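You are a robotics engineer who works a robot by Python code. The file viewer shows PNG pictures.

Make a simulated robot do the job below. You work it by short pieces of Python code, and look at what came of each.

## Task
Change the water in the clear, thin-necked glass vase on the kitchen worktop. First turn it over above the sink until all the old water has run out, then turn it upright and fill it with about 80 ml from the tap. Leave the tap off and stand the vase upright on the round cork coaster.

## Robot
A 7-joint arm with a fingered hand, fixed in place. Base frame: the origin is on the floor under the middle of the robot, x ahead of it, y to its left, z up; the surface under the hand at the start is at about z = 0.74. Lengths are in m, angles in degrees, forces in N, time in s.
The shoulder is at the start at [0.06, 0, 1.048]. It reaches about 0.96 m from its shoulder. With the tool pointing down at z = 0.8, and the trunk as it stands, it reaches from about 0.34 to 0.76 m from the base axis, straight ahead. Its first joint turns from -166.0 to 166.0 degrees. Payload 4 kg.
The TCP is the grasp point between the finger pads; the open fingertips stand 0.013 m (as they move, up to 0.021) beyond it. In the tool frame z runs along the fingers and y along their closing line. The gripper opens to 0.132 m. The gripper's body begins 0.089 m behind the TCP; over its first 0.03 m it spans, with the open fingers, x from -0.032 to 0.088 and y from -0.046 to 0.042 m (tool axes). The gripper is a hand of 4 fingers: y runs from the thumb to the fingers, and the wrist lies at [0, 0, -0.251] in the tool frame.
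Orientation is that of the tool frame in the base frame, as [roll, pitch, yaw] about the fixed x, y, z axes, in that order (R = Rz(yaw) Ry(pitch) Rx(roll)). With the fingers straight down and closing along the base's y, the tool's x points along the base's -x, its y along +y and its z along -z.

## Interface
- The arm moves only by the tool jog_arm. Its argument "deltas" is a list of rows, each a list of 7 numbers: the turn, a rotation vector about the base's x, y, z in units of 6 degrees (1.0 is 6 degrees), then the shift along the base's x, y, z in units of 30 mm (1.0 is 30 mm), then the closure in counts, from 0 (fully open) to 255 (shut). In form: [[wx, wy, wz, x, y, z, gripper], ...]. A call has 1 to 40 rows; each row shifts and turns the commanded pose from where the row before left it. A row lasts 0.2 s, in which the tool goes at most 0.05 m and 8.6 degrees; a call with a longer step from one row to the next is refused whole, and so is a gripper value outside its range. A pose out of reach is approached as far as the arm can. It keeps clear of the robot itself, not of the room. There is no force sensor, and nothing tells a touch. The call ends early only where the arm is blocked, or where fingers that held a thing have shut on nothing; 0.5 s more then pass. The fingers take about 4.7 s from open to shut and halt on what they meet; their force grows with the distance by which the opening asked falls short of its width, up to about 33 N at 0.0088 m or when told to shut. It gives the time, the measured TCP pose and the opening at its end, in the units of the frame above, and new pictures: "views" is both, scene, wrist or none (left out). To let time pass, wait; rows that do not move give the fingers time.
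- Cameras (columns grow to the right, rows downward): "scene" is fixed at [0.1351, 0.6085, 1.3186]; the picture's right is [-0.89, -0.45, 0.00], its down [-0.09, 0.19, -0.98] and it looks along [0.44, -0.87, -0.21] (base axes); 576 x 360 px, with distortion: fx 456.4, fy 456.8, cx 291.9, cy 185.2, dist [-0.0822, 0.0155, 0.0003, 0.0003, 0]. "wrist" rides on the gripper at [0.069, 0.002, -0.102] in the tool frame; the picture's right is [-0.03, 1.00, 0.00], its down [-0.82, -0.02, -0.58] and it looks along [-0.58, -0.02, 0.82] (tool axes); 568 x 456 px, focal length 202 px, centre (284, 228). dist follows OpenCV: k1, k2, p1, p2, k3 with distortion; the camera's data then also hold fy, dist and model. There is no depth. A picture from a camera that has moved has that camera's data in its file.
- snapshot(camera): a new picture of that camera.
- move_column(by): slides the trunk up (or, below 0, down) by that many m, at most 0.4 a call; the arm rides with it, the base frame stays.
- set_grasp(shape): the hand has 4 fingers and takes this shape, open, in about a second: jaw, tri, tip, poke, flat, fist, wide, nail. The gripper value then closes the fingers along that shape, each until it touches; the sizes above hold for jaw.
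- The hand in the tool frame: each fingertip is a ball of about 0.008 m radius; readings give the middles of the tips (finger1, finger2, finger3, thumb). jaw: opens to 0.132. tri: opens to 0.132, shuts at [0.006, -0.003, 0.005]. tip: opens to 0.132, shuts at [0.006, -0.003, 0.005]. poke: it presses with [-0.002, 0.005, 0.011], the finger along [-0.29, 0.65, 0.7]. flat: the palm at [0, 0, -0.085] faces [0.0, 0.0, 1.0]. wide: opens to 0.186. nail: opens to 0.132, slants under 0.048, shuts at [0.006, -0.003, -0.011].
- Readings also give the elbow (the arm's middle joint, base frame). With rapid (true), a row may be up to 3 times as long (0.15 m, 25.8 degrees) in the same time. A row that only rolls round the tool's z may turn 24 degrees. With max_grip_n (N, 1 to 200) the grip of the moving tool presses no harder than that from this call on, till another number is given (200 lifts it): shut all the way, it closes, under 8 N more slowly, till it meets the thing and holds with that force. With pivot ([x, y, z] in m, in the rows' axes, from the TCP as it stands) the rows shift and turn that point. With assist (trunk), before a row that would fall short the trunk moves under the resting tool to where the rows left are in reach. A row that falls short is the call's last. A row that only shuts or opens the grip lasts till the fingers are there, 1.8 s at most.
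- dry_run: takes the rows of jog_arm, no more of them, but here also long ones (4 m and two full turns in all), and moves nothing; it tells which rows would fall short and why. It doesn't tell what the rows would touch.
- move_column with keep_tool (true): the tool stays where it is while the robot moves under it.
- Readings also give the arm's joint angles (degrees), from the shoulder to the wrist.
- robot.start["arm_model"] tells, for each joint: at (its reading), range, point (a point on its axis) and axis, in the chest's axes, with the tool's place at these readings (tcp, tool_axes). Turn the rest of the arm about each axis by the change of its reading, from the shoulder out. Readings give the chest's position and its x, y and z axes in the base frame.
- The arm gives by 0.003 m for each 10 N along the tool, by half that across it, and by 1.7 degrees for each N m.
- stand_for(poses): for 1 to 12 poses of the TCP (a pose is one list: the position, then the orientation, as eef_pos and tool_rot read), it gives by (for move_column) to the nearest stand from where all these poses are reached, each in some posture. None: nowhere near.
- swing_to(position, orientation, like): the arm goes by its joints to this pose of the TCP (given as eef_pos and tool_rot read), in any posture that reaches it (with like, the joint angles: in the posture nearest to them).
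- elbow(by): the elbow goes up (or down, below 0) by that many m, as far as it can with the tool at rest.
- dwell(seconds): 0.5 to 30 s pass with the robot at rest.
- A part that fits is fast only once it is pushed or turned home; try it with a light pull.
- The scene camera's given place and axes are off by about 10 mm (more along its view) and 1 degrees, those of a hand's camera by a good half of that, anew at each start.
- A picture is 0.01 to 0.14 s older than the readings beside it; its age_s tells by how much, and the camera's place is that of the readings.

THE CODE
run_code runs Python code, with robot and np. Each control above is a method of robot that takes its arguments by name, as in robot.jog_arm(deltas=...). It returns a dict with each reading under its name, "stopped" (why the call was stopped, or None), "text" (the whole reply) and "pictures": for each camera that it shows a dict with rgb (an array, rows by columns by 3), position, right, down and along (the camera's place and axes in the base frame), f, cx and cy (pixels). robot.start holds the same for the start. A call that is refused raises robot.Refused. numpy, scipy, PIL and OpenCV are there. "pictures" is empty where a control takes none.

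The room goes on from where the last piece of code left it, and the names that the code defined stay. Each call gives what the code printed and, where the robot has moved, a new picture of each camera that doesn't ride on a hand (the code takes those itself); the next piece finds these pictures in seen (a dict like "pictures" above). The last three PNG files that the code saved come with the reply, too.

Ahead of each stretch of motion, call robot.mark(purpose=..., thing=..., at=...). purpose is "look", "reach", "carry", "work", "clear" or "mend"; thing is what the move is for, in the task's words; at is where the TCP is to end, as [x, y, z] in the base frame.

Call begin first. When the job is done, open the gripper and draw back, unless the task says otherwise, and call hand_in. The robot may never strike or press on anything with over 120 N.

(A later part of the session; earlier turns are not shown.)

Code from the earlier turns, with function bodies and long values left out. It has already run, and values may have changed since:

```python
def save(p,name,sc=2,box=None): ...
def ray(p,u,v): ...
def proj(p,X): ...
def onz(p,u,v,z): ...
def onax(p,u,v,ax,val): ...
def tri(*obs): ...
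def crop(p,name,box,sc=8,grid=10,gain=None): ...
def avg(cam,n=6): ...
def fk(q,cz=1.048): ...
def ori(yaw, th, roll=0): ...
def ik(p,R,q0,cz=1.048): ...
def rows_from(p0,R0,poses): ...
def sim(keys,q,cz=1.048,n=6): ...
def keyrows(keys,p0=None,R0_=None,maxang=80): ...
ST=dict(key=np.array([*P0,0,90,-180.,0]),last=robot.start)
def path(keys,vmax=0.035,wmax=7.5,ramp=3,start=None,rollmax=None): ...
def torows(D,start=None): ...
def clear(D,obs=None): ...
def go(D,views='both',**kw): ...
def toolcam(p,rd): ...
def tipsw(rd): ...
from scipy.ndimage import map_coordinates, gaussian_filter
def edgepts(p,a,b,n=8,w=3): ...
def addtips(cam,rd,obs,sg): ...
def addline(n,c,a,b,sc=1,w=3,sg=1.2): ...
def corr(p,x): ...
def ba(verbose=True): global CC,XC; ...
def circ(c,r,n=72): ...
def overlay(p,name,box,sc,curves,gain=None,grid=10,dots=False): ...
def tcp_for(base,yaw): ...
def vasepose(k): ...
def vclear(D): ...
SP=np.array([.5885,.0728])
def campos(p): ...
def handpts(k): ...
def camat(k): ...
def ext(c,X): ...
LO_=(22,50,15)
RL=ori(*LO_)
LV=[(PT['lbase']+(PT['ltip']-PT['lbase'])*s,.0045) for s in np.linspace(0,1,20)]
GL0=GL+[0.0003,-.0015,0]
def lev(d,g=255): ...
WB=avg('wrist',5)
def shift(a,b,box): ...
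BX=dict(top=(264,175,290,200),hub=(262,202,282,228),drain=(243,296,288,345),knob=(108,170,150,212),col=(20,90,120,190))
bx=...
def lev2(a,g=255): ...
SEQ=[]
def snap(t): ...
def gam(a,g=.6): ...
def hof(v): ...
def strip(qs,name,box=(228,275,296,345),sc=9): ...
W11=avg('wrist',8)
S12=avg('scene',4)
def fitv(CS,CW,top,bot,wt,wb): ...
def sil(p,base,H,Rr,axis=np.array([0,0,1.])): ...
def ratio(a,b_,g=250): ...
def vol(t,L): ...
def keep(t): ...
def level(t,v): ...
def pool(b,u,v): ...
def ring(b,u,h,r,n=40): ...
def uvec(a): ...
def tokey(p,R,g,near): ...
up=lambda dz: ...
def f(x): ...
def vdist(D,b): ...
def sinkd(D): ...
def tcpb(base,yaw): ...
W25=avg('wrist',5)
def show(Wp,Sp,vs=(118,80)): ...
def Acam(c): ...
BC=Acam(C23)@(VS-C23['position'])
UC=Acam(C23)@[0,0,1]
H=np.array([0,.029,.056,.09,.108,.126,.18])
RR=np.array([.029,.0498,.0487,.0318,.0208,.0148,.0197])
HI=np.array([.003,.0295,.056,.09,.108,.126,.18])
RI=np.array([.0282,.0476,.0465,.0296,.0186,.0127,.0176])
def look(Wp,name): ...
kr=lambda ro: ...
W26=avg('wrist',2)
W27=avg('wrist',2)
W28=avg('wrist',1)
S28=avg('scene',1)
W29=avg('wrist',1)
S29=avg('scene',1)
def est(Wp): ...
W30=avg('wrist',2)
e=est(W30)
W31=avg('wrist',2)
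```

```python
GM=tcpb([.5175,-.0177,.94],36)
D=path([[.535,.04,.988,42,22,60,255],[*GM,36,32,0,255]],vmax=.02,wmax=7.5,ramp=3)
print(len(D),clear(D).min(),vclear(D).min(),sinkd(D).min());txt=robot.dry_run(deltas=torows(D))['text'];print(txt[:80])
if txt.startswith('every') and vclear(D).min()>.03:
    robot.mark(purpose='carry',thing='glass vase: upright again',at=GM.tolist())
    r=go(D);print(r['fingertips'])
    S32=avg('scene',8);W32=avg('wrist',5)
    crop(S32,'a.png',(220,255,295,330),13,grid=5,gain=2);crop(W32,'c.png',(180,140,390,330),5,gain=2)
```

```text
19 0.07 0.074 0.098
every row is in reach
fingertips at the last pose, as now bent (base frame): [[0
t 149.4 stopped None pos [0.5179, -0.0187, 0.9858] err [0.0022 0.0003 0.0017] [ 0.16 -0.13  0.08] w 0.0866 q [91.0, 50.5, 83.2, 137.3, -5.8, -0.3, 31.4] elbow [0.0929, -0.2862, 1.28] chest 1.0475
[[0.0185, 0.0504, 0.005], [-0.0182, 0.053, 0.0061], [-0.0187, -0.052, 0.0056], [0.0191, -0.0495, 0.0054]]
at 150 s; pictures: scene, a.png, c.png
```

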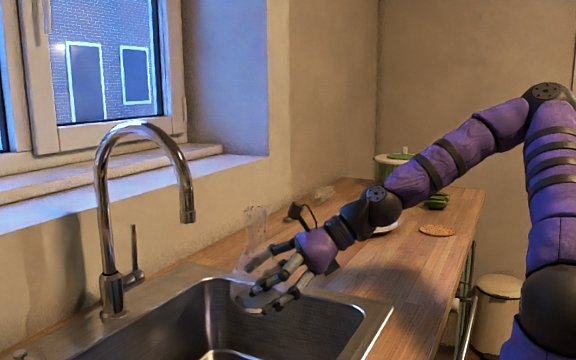

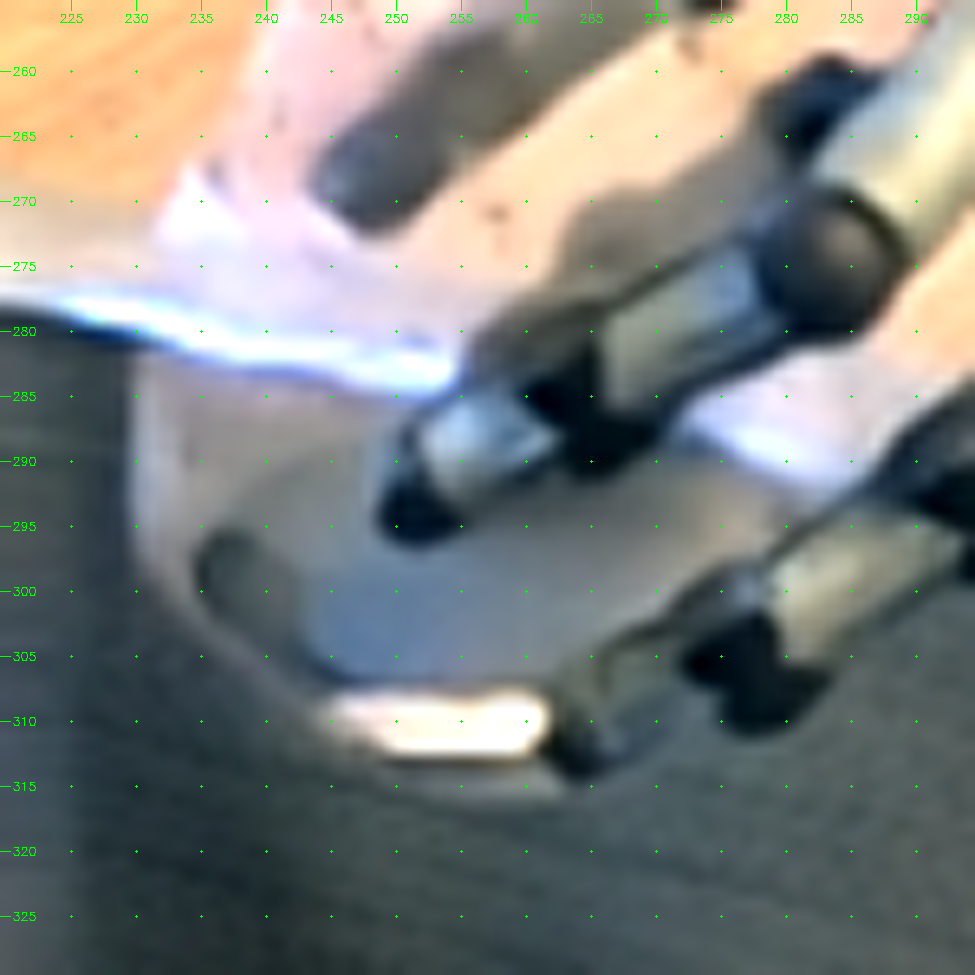

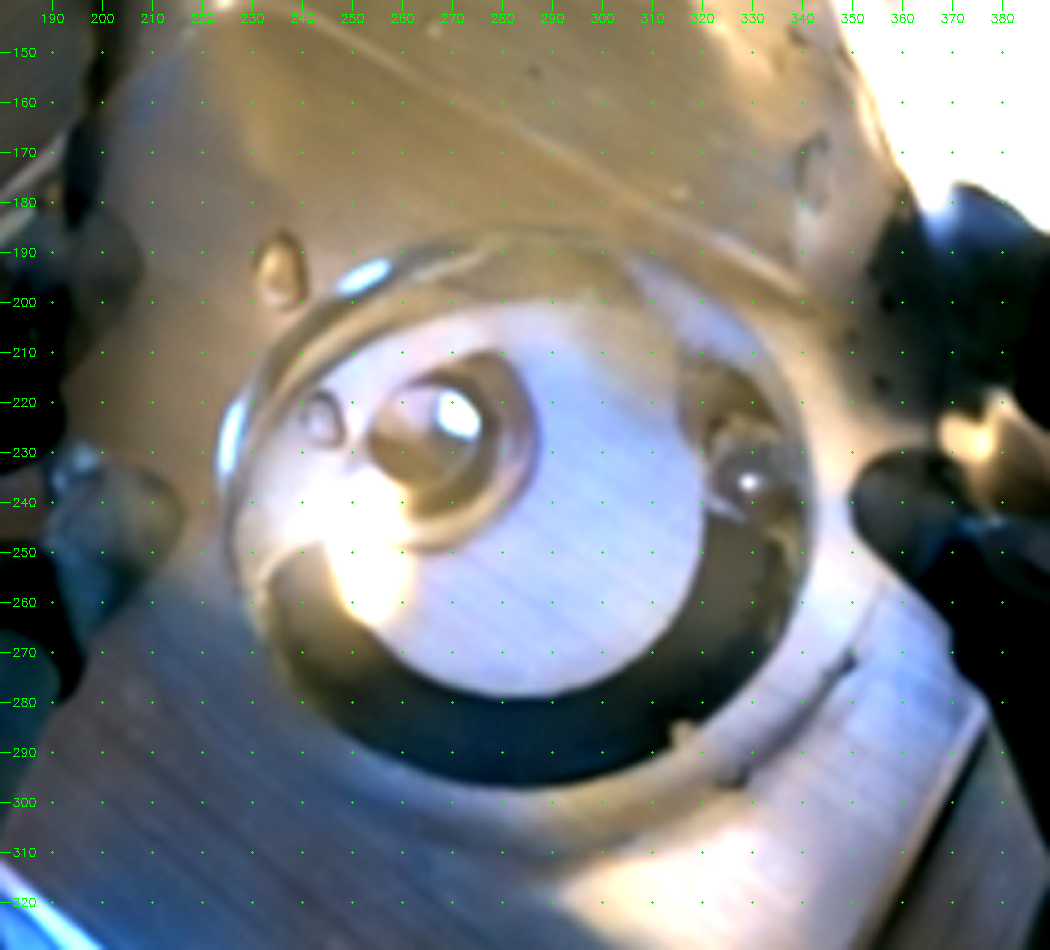

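```python
W32=avg('wrist',8);S32=avg('scene',8);C32=corr(W32,XC)
b=C32['position']+Acam(C32).T@BC;u=Acam(C32).T@UC;print(b,u)
for v in(60,65,70,75,80,85,120):
    h=level(.01,v);e=ext(C32,circ(b+[0,0,h],np.interp(h,HI,RI),200));print(v,round(h,4),e.round(1),(e[2:]-e[:2]).round(1))
print(ext(C32,circ(b+[0,0,.003],.0282,200)))
cv=[(circ(b+[0,0,level(.01,v)],np.interp(level(.01,v),HI,RI),50),c) for v,c in((80,(0,255,255)),)]+[(circ(b+[0,0,.003],.0282,40),(255,0,255))]
overlay(C32,'c.png',(200,160,370,320),7,cv,gain=2)
overlay(corr(S32,XC),'a.png',(220,265,295,330),13,cv+[(sil(corr(S32,XC),b,H,RR),(255,0,0))],gain=2)
crop(S12,'b.png',(405,215,470,245),20,grid=5)
```

```text
[ 0.5183 -0.0177  0.9438] [-0.0028 -0.0017  1.    ]
60 0.0192 [226.9 186.5 340.4 293.1] [113.5 106.6]
65 0.0202 [225.4 185.  341.8 294.2] [116.4 109.2]
70 0.021 [224.3 183.8 342.9 295. ] [118.6 111.2]
75 0.022 [222.8 182.3 344.3 296.1] [121.5 113.8]
80 0.023 [221.3 180.8 345.8 297.2] [124.5 116.5]
85 0.0237 [220.2 179.6 346.9 298.1] [126.7 118.5]
120 0.0292 [211.4 170.7 355.4 304.8] [144.  134.1]
[247.9175 209.6536 319.9961 278.114 ]
at 150 s; pictures: c.png, a.png, b.png
```

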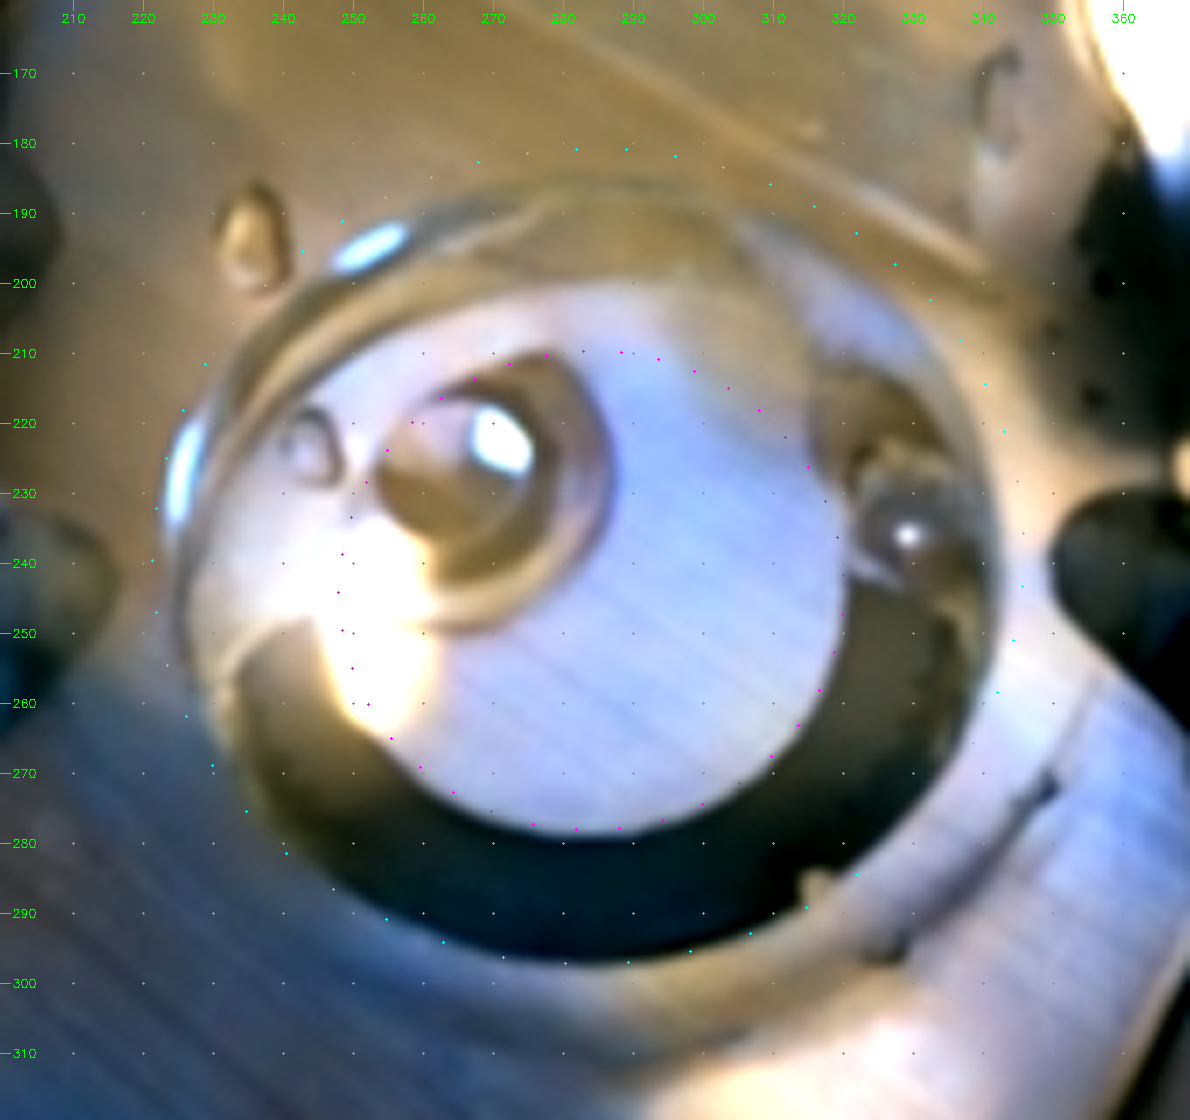

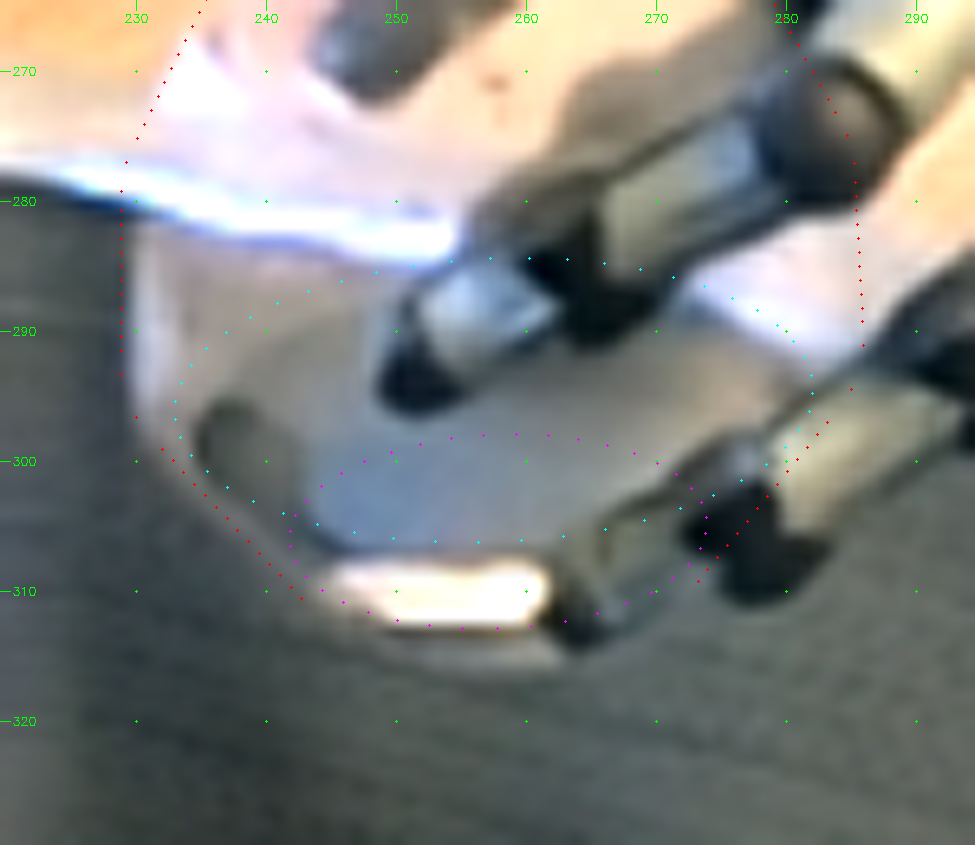

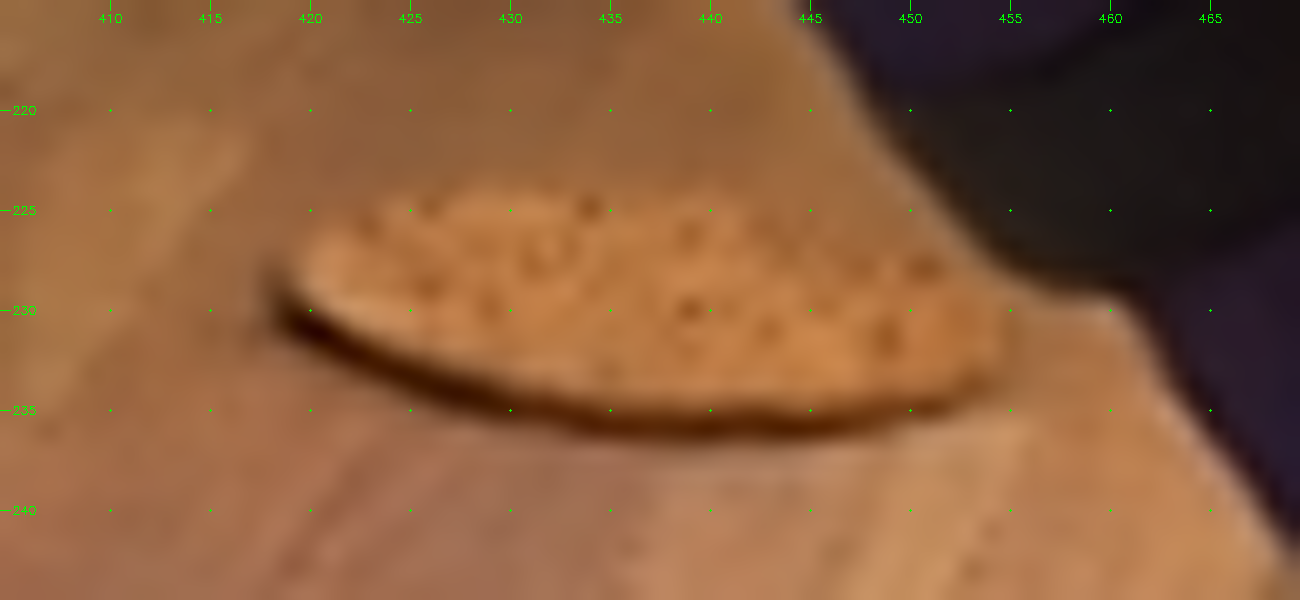

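```python
YB=45;VS=np.array([*SP,.741]);GB=tcpb(VS,YB)+[-.0005,-.001,-.002]
D=path([[.565,.045,.885,43,32,0,255],[*(GB+[-.002,-.002,.03]),YB,32,0,255]],vmax=.026,ramp=3)
print(len(D),clear(D).min(),vclear(D).min(),sinkd(D).min());txt=robot.dry_run(deltas=torows(np.vstack([D,[*GB,YB,32,0,255]])))['text'];print(txt[:80])
def armclear(r):
    P,Rm,pts=fk(np.array(r['joint angles']),r['chest position'][2]);L=np.vstack([np.linspace(pts[5],pts[4],25),np.linspace(pts[4],pts[3],8)])
    q=np.abs(L[:,:2]-[.536,.0725])-[.189-.04,.2405-.04];ins=.04-(np.linalg.norm(np.maximum(q,0),axis=1)+np.minimum(q.max(1),0))
    return np.hypot(np.maximum(ins,0),np.maximum(L[:,2]-.912,0)).min()
if txt.startswith('every') and vclear(D).min()>.03:
    robot.mark(purpose='mend',thing='glass vase: under the tap to top up',at=GB.tolist())
    r=go(D);ac=armclear(r);print('forearm axis to rim',ac)
    if ac>.08:
        r=go(np.array([[*(GB+[0,0,dz]),YB,32,0,255] for dz in(.022,.012,.005,.0015,-.0005)]));print(armclear(r),r['fingertips'])
W33=avg('wrist',3);C33=corr(W33,XC);print(C33['position']+Acam(C33).T@BC,Acam(C33).T@UC,campos(W33))
save(np.hstack([p['rgb'][:330,150:420] for p in(W32,W33)]),'w.png',3)
```

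```text
11 0.104 0.051 0.037
every row is in reach
fingertips at the last pose, as now bent (base frame): [[0
t 152.4 stopped None pos [0.585, 0.0691, 0.8144] err [0.0006 0.0009 0.0013] [ 0.04  0.18 -0.15] w 0.0864 q [59.7, 72.1, 58.4, 124.0, -14.5, -12.8, 21.1] elbow [0.2671, -0.2938, 1.141] chest 1.0475
forearm axis to rim 0.08374864977038388
t 153.6 stopped None pos [0.5877, 0.0726, 0.7842] err [0.0013 0.0024 0.0016] [ 0.04  0.18 -0.15] w 0.0864 q [58.5, 76.4, 56.2, 122.0, -16.4, -14.0, 19.5] elbow [0.2754, -0.2956, 1.114] chest 1.0475
0.061596937107947225 [[0.0185, 0.0504, 0.005], [-0.0182, 0.053, 0.0061], [-0.0187, -0.052, 0.0056], [0.0191, -0.0495, 0.0054]]
[0.5882 0.0728 0.7405] [0.0003 0.0004 1.    ] [-0.0001  0.0017  0.0007]
at 154 s; pictures: scene, w.png
```

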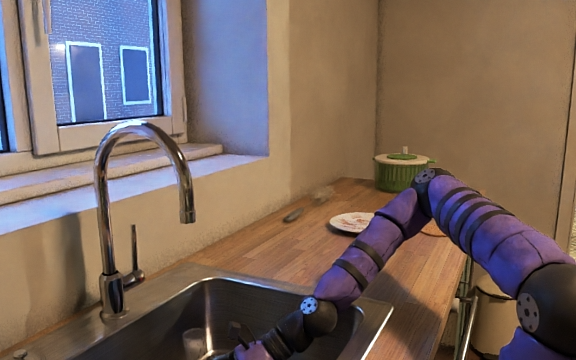

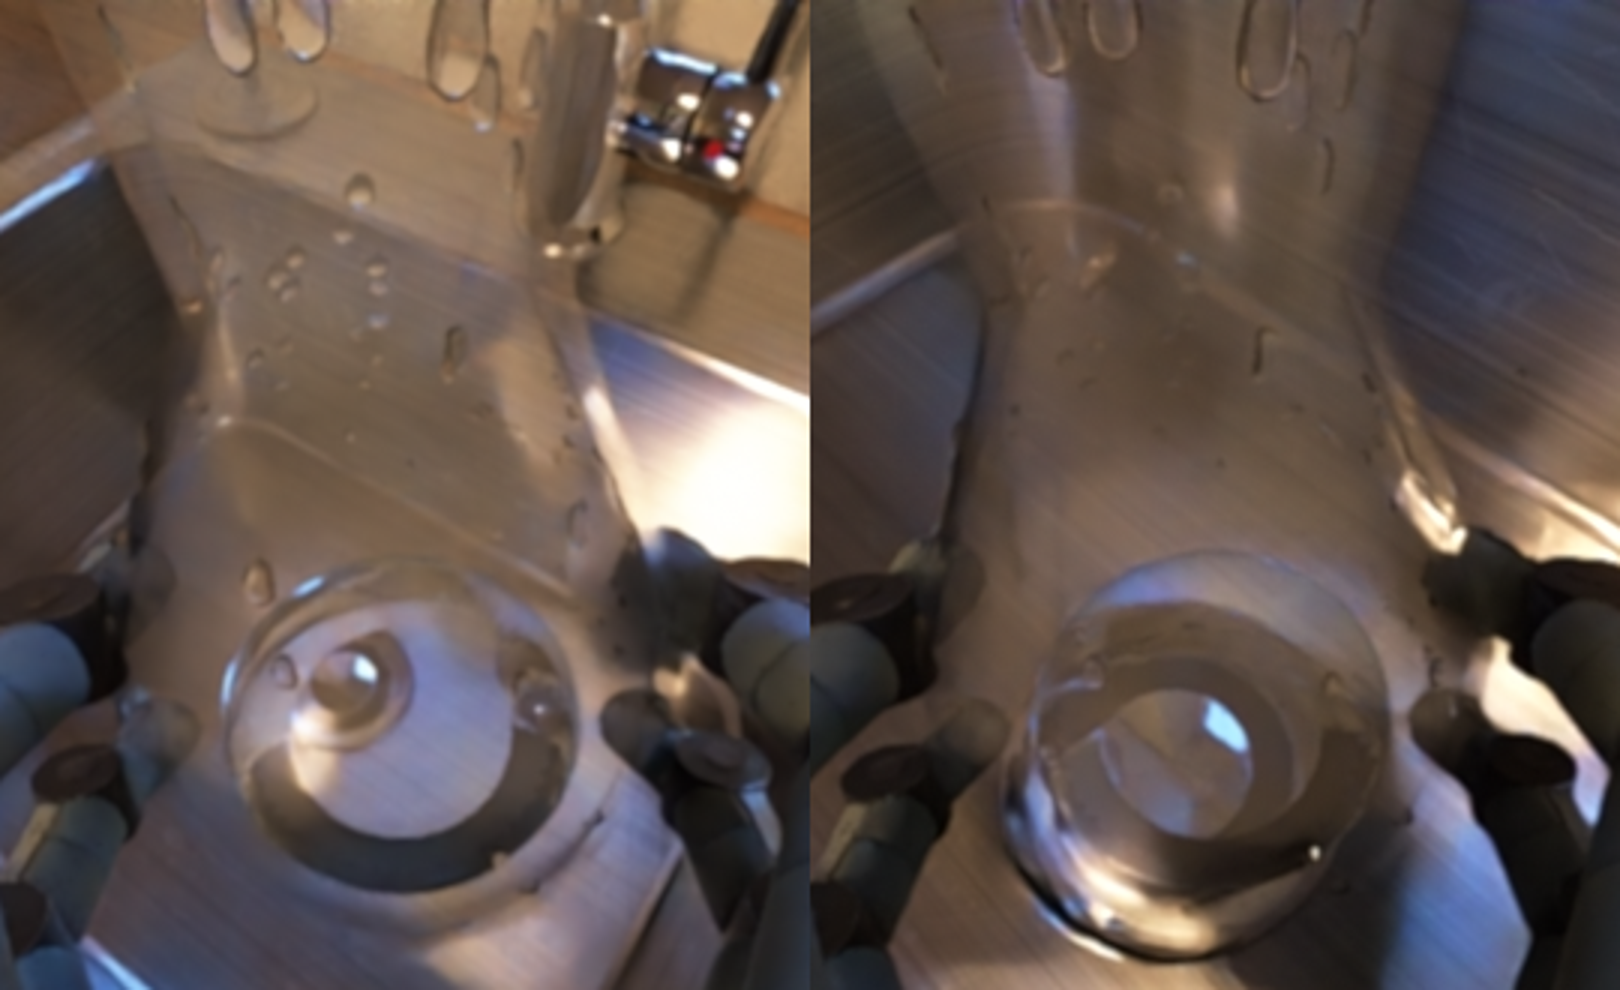

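```python
k=ST['key'].copy();k[6]=0;KB=k.copy()
robot.mark(purpose='clear',thing='glass vase',at=k[:3].tolist())
r=go(np.array([k]));W34=avg('wrist',4)
bk=-np.array([np.cos(np.radians(YB)),np.sin(np.radians(YB)),0])
D=path([[*(GB+bk*.012+[0,0,.03]),YB,32,0,0],[*(GB+bk*.035+[0,0,.10]),43,34,0,0],[.59,-.015,.99,34,40,5,0],[*(GL0-RL[:,2]*.05+[-.005,0,-.012]),*LO_,0],[*GL0,*LO_,0]],vmax=.025,wmax=6,ramp=3)
D[:,6]=np.clip((np.arange(len(D))-3)*10.6,0,180)
Dl=D.copy();Dl[1:,6]=D[:-1,6]
print(len(D),D[:,6]);print(clear(Dl));print(vdist(D,VS));print(clear(D,LV));print(sinkd(D));txt=robot.dry_run(deltas=torows(D))['text'];print(txt[:80])
if r['grip_width']>.128 and txt.startswith('every') and min(clear(Dl).min(),vdist(D,VS).min(),clear(D,LV).min())>.009:
    robot.mark(purpose='mend',thing='tap lever: top up',at=GL0.tolist())
    r=go(D)
W35=avg('wrist',6);S35=avg('scene',3);print(campos(W35))
crop(W35,'a.png',(190,160,345,385),5,grid=20);crop(W34,'b.png',(200,160,370,320),6,gain=2)
overlay(corr(S35,XC),'c.png',(160,300,230,360),10,[(circ(VS+[0,0,.18],.0195),(255,0,0))],gain=2.5)
```

```text
t 155.2 stopped None pos [0.5877, 0.0724, 0.7839] err [0.0013 0.0022 0.0013] [ 0.04  0.18 -0.25] w 0.1316 q [58.5, 76.5, 56.1, 121.9, -16.4, -14.0, 19.5] elbow [0.2754, -0.2956, 1.114] chest 1.0475
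21 [  0.    0.    0.    0.   10.6  21.2  31.8  42.4  53.   63.6  74.2  84.8  95.4 106.  116.6 127.2 137.8 148.4 159.  169.6 180. ]
[0.155 0.151 0.146 0.144 0.126 0.108 0.095 0.087 0.083 0.083 0.081 0.058 0.039 0.031 0.037 0.041 0.051 0.032 0.021 0.017 0.015]
[0.013 0.015 0.02  0.031 0.042 0.044 0.032 0.029 0.037 0.045 0.059 0.074 0.09  0.107 0.125 0.144 0.162 0.175 0.176 0.175 0.174]
[0.208 0.201 0.191 0.18  0.173 0.166 0.159 0.155 0.153 0.153 0.149 0.137 0.123 0.107 0.09  0.072 0.051 0.03  0.019 0.016 0.013]
[0.021 0.03  0.032 0.042 0.058 0.081 0.09  0.094 0.089 0.091 0.099 0.114 0.119 0.12  0.123 0.127 0.131 0.13  0.12  0.111 0.107]
every row is in reach
fingertips at the last pose, as now bent (base frame): [[0
t 159.9 stopped None pos [0.7618, 0.0059, 1.0471] err [-0.0001  0.0012  0.0002] [ 0.2  -0.11  0.43] w 0.0331 q [25.4, 37.1, 31.8, 79.1, -2.1, 31.3, 78.8] elbow [0.2935, -0.0903, 1.3226] chest 1.048
[0.0005 0.001  0.0005]
at 160 s; pictures: scene, a.png, b.png, c.png
```

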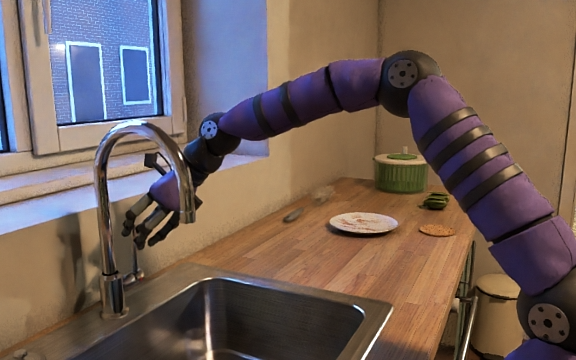

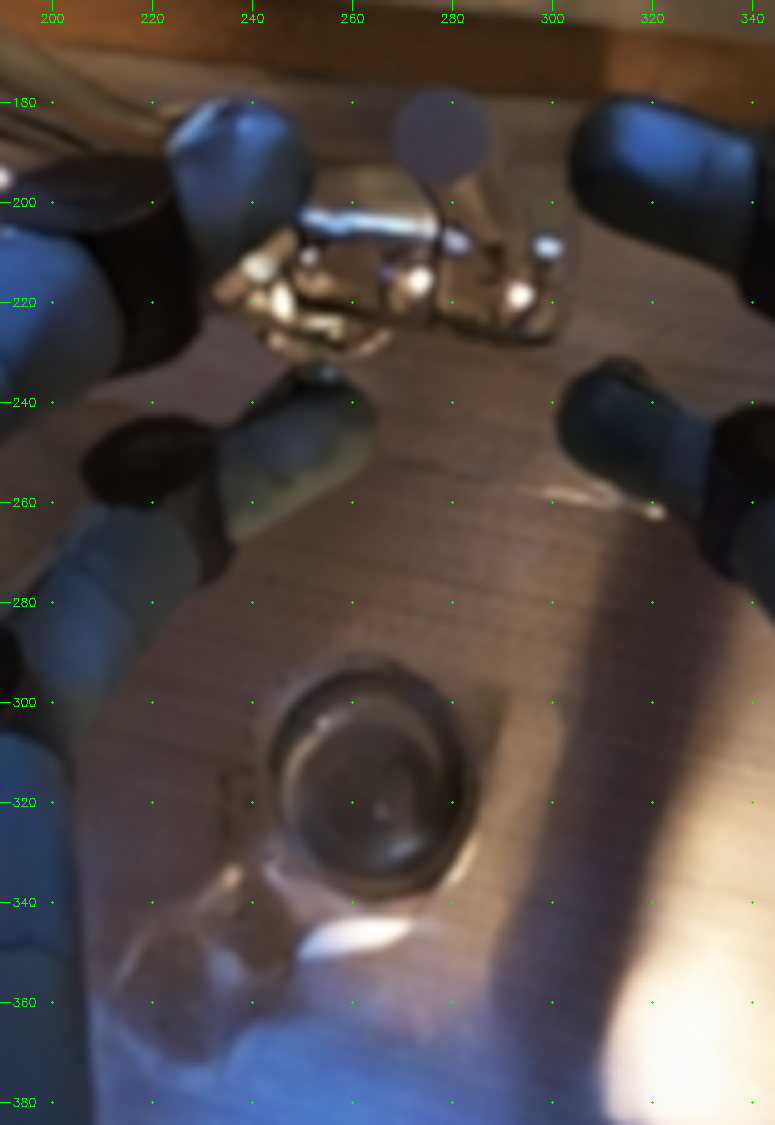

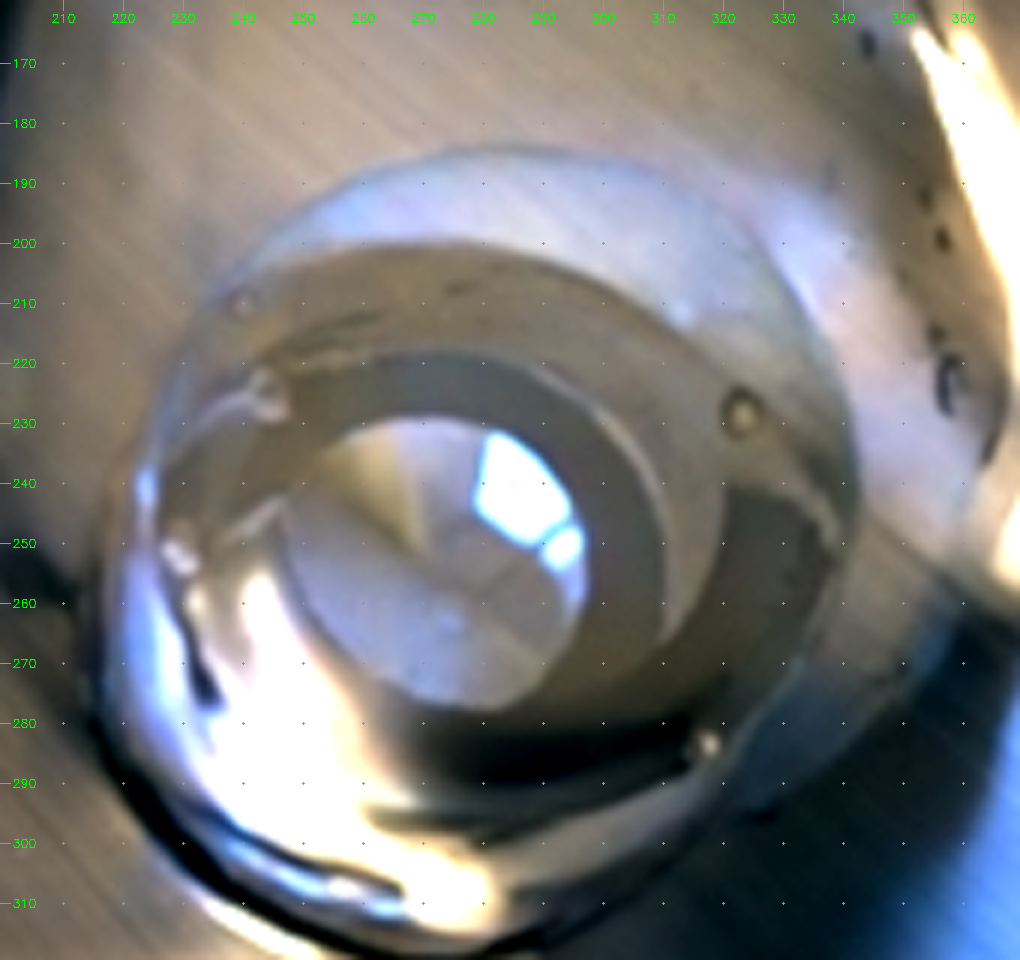

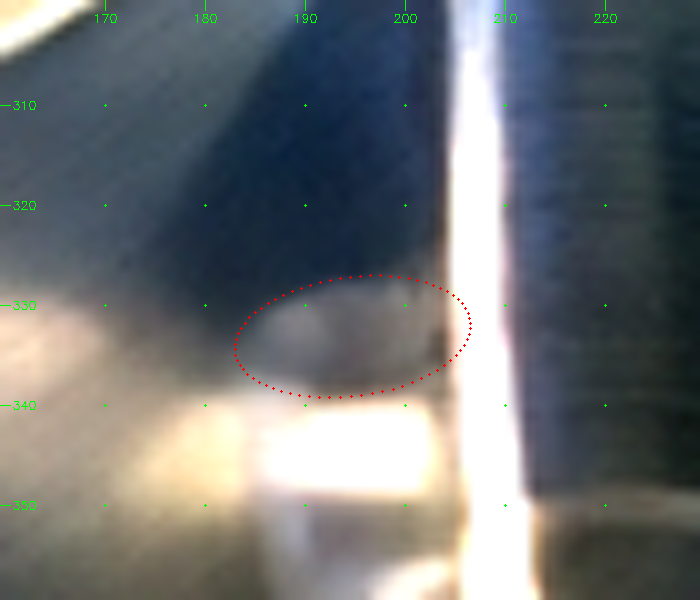

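```python
robot.mark(purpose='work',thing='tap lever: add about 10 ml',at=lev2(4.5)[:3].tolist())
r=go(np.array([lev2(0)]),max_grip_n=14);WB2=r['pictures']['wrist'];print(r['fingertips'])
if .004<r['grip_width']<.009:
    r=go(np.array([lev2(1.5),lev2(3.3),lev2(4.5)]));A1=r['pictures']
    r=robot.dwell(seconds=2.6);snap(r['time_s'])
    robot.mark(purpose='work',thing='tap lever: shut the tap',at=lev2(-2)[:3].tolist())
    r=go(np.array([lev2(1.5),lev2(-.8),lev2(-2)]))
W36=avg('wrist',6);S36=avg('scene',3)
save(np.hstack([q['rgb'][210:360,160:220] for q in (SEQ[2][1],SEQ[3][1],A1['scene'],SEQ[-1][1],S36)]),'b.png',6)
strip([(0,0,WB2),(0,0,W36)],'a.png',sc=12)
bx=(440,185,500,230)
print('before',shift(WB,SEQ[3][2],bx),shift(WB,SEQ[3][2],BX['top']),'now',shift(WB2,SEQ[-1][2],bx),shift(WB2,SEQ[-1][2],BX['top']),'closed',shift(WB2,W36,bx),shift(WB2,W36,BX['top']))
```

```text
t 161.8 stopped None pos [0.762, 0.0061, 1.0471] err [0.0001 0.0014 0.0002] [ 0.12 -0.11  0.17] w 0.0025 q [25.4, 37.1, 31.8, 79.1, -2.1, 31.3, 78.8] elbow [0.2935, -0.0903, 1.3226] chest 1.0479
[[0.0186, 0.0112, 0.0061], [-0.0182, 0.0061, 0.0039], [-0.0183, -0.0033, 0.0036], [0.0192, -0.0094, 0.0052]]
Traceback (most recent call last):
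  File "code65", line 10, in <module>
    save(np.hstack([q['rgb'][210:360,160:220] for q in (SEQ[2][1],SEQ[3][1],A1['scene'],SEQ[-1][1],S36)]),'b.png',6)
                                                                            ^^
NameError: name 'A1' is not defined
at 162 s; pictures: scene
```

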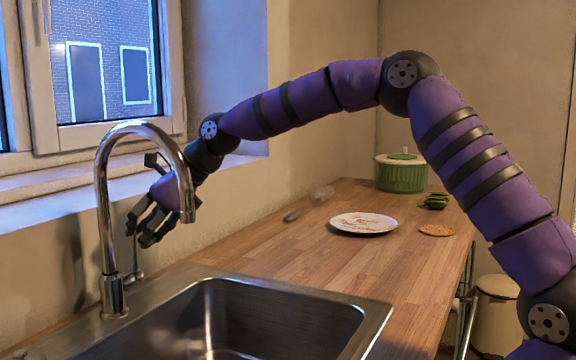

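```python
WB2=avg('wrist',5)
save(np.hstack([gam(p['rgb'][160:265,225:335],.8) for p in(W11,WB2)]),'a.png',8)
print(shift(WB,WB2,BX['top']),shift(WB,WB2,(440,185,500,230)))
```

```text
[1.2  0.79] [1.28 1.48]
at 162 s; pictures: a.png
```

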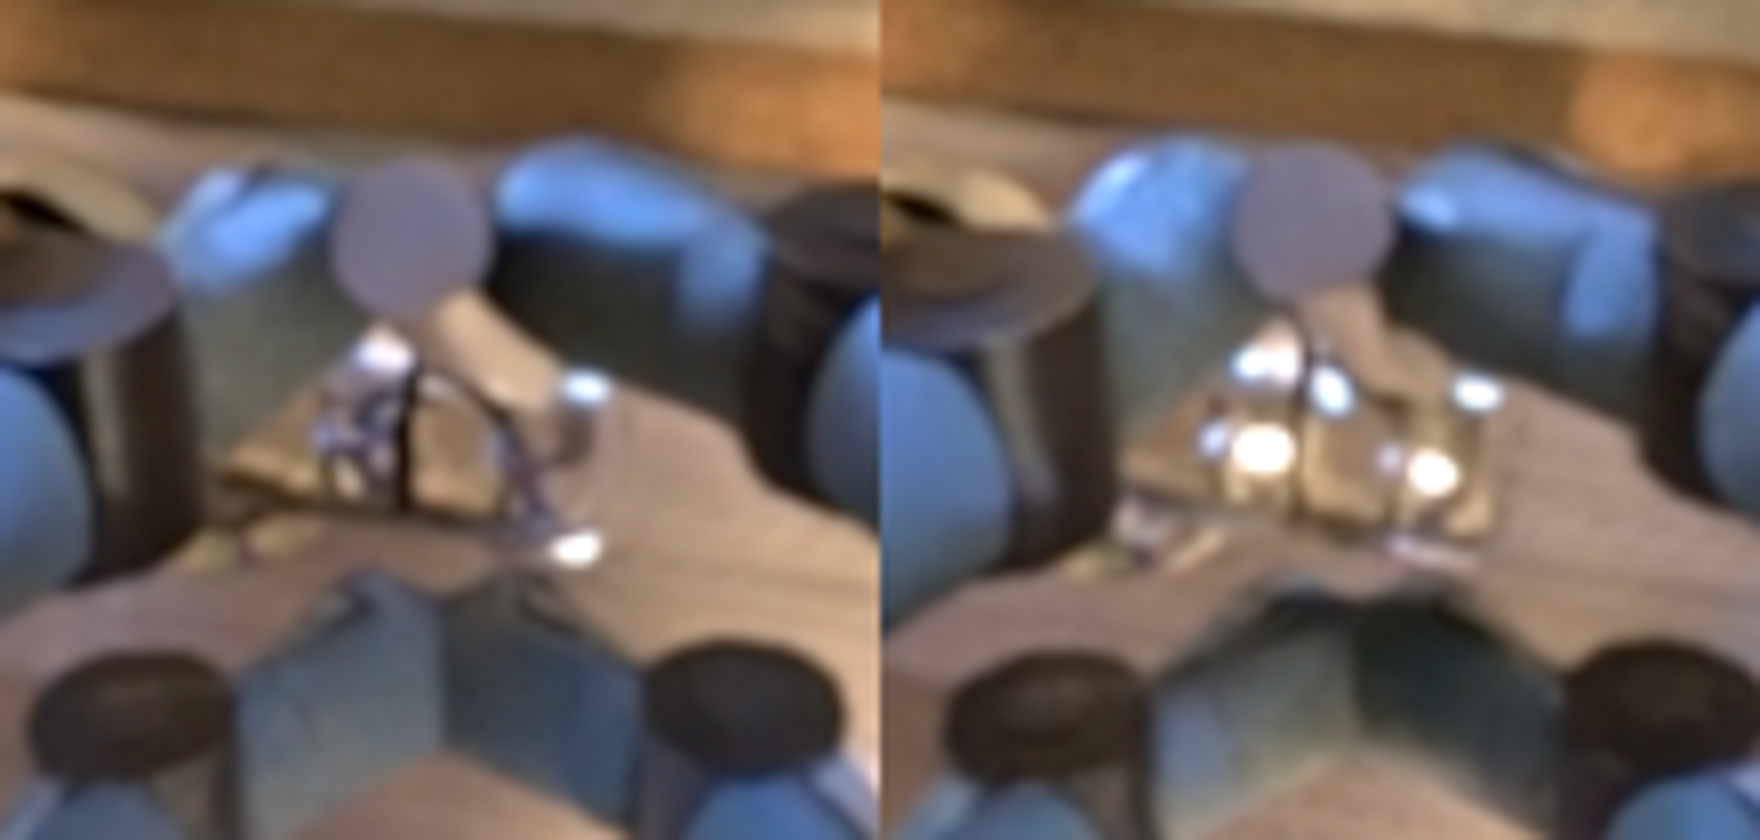

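```python
r=go(np.array([lev2(1.5),lev2(3.3),lev2(4.5)]));A1=r['pictures']
r=robot.dwell(seconds=2.6);snap(r['time_s'])
robot.mark(purpose='work',thing='tap lever: shut the tap',at=lev2(-2)[:3].tolist())
r=go(np.array([lev2(1.5),lev2(-.8),lev2(-2)]))
W36=avg('wrist',6);S36=avg('scene',3)
save(np.hstack([q['rgb'][210:360,160:220] for q in (SEQ[2][1],SEQ[3][1],A1['scene'],SEQ[-1][1],S36)]),'b.png',6)
strip([(0,0,WB2),(0,0,W36)],'a.png',sc=12)
bx=(440,185,500,230)
print('before',shift(WB,SEQ[3][2],bx),shift(WB,SEQ[3][2],BX['top']),'now',shift(WB2,SEQ[-1][2],bx),shift(WB2,SEQ[-1][2],BX['top']),'closed',shift(WB2,W36,bx),shift(WB2,W36,BX['top']))
save(np.hstack([gam(p['rgb'][160:265,225:335],.8) for p in(WB2,W36)]),'c.png',8)
```

```text
t 162.7 stopped None pos [0.7568, 0.006, 1.0463] err [ 0.0022  0.0013 -0.0003] [ 0.12 -0.11  0.27] w 0.0025 q [26.0, 36.3, 32.1, 80.7, -1.7, 30.6, 78.5] elbow [0.2869, -0.0895, 1.3268] chest 1.0479
t 166.7 stopped None pos [0.7653, 0.0072, 1.0473] err [0.0001 0.0025 0.0005] [0.03 0.18 0.01] w 0.0025 q [24.7, 37.4, 31.1, 78.3, -2.1, 31.9, 79.3] elbow [0.2941, -0.0852, 1.322] chest 1.0471
before [ 0.82 -5.77] [0.92 1.34] now [ 0.55 -4.62] [-0.06 -3.59] closed [-0.22 -0.22] [0.15 1.01]
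at 167 s; pictures: scene, b.png, a.png, c.png
```

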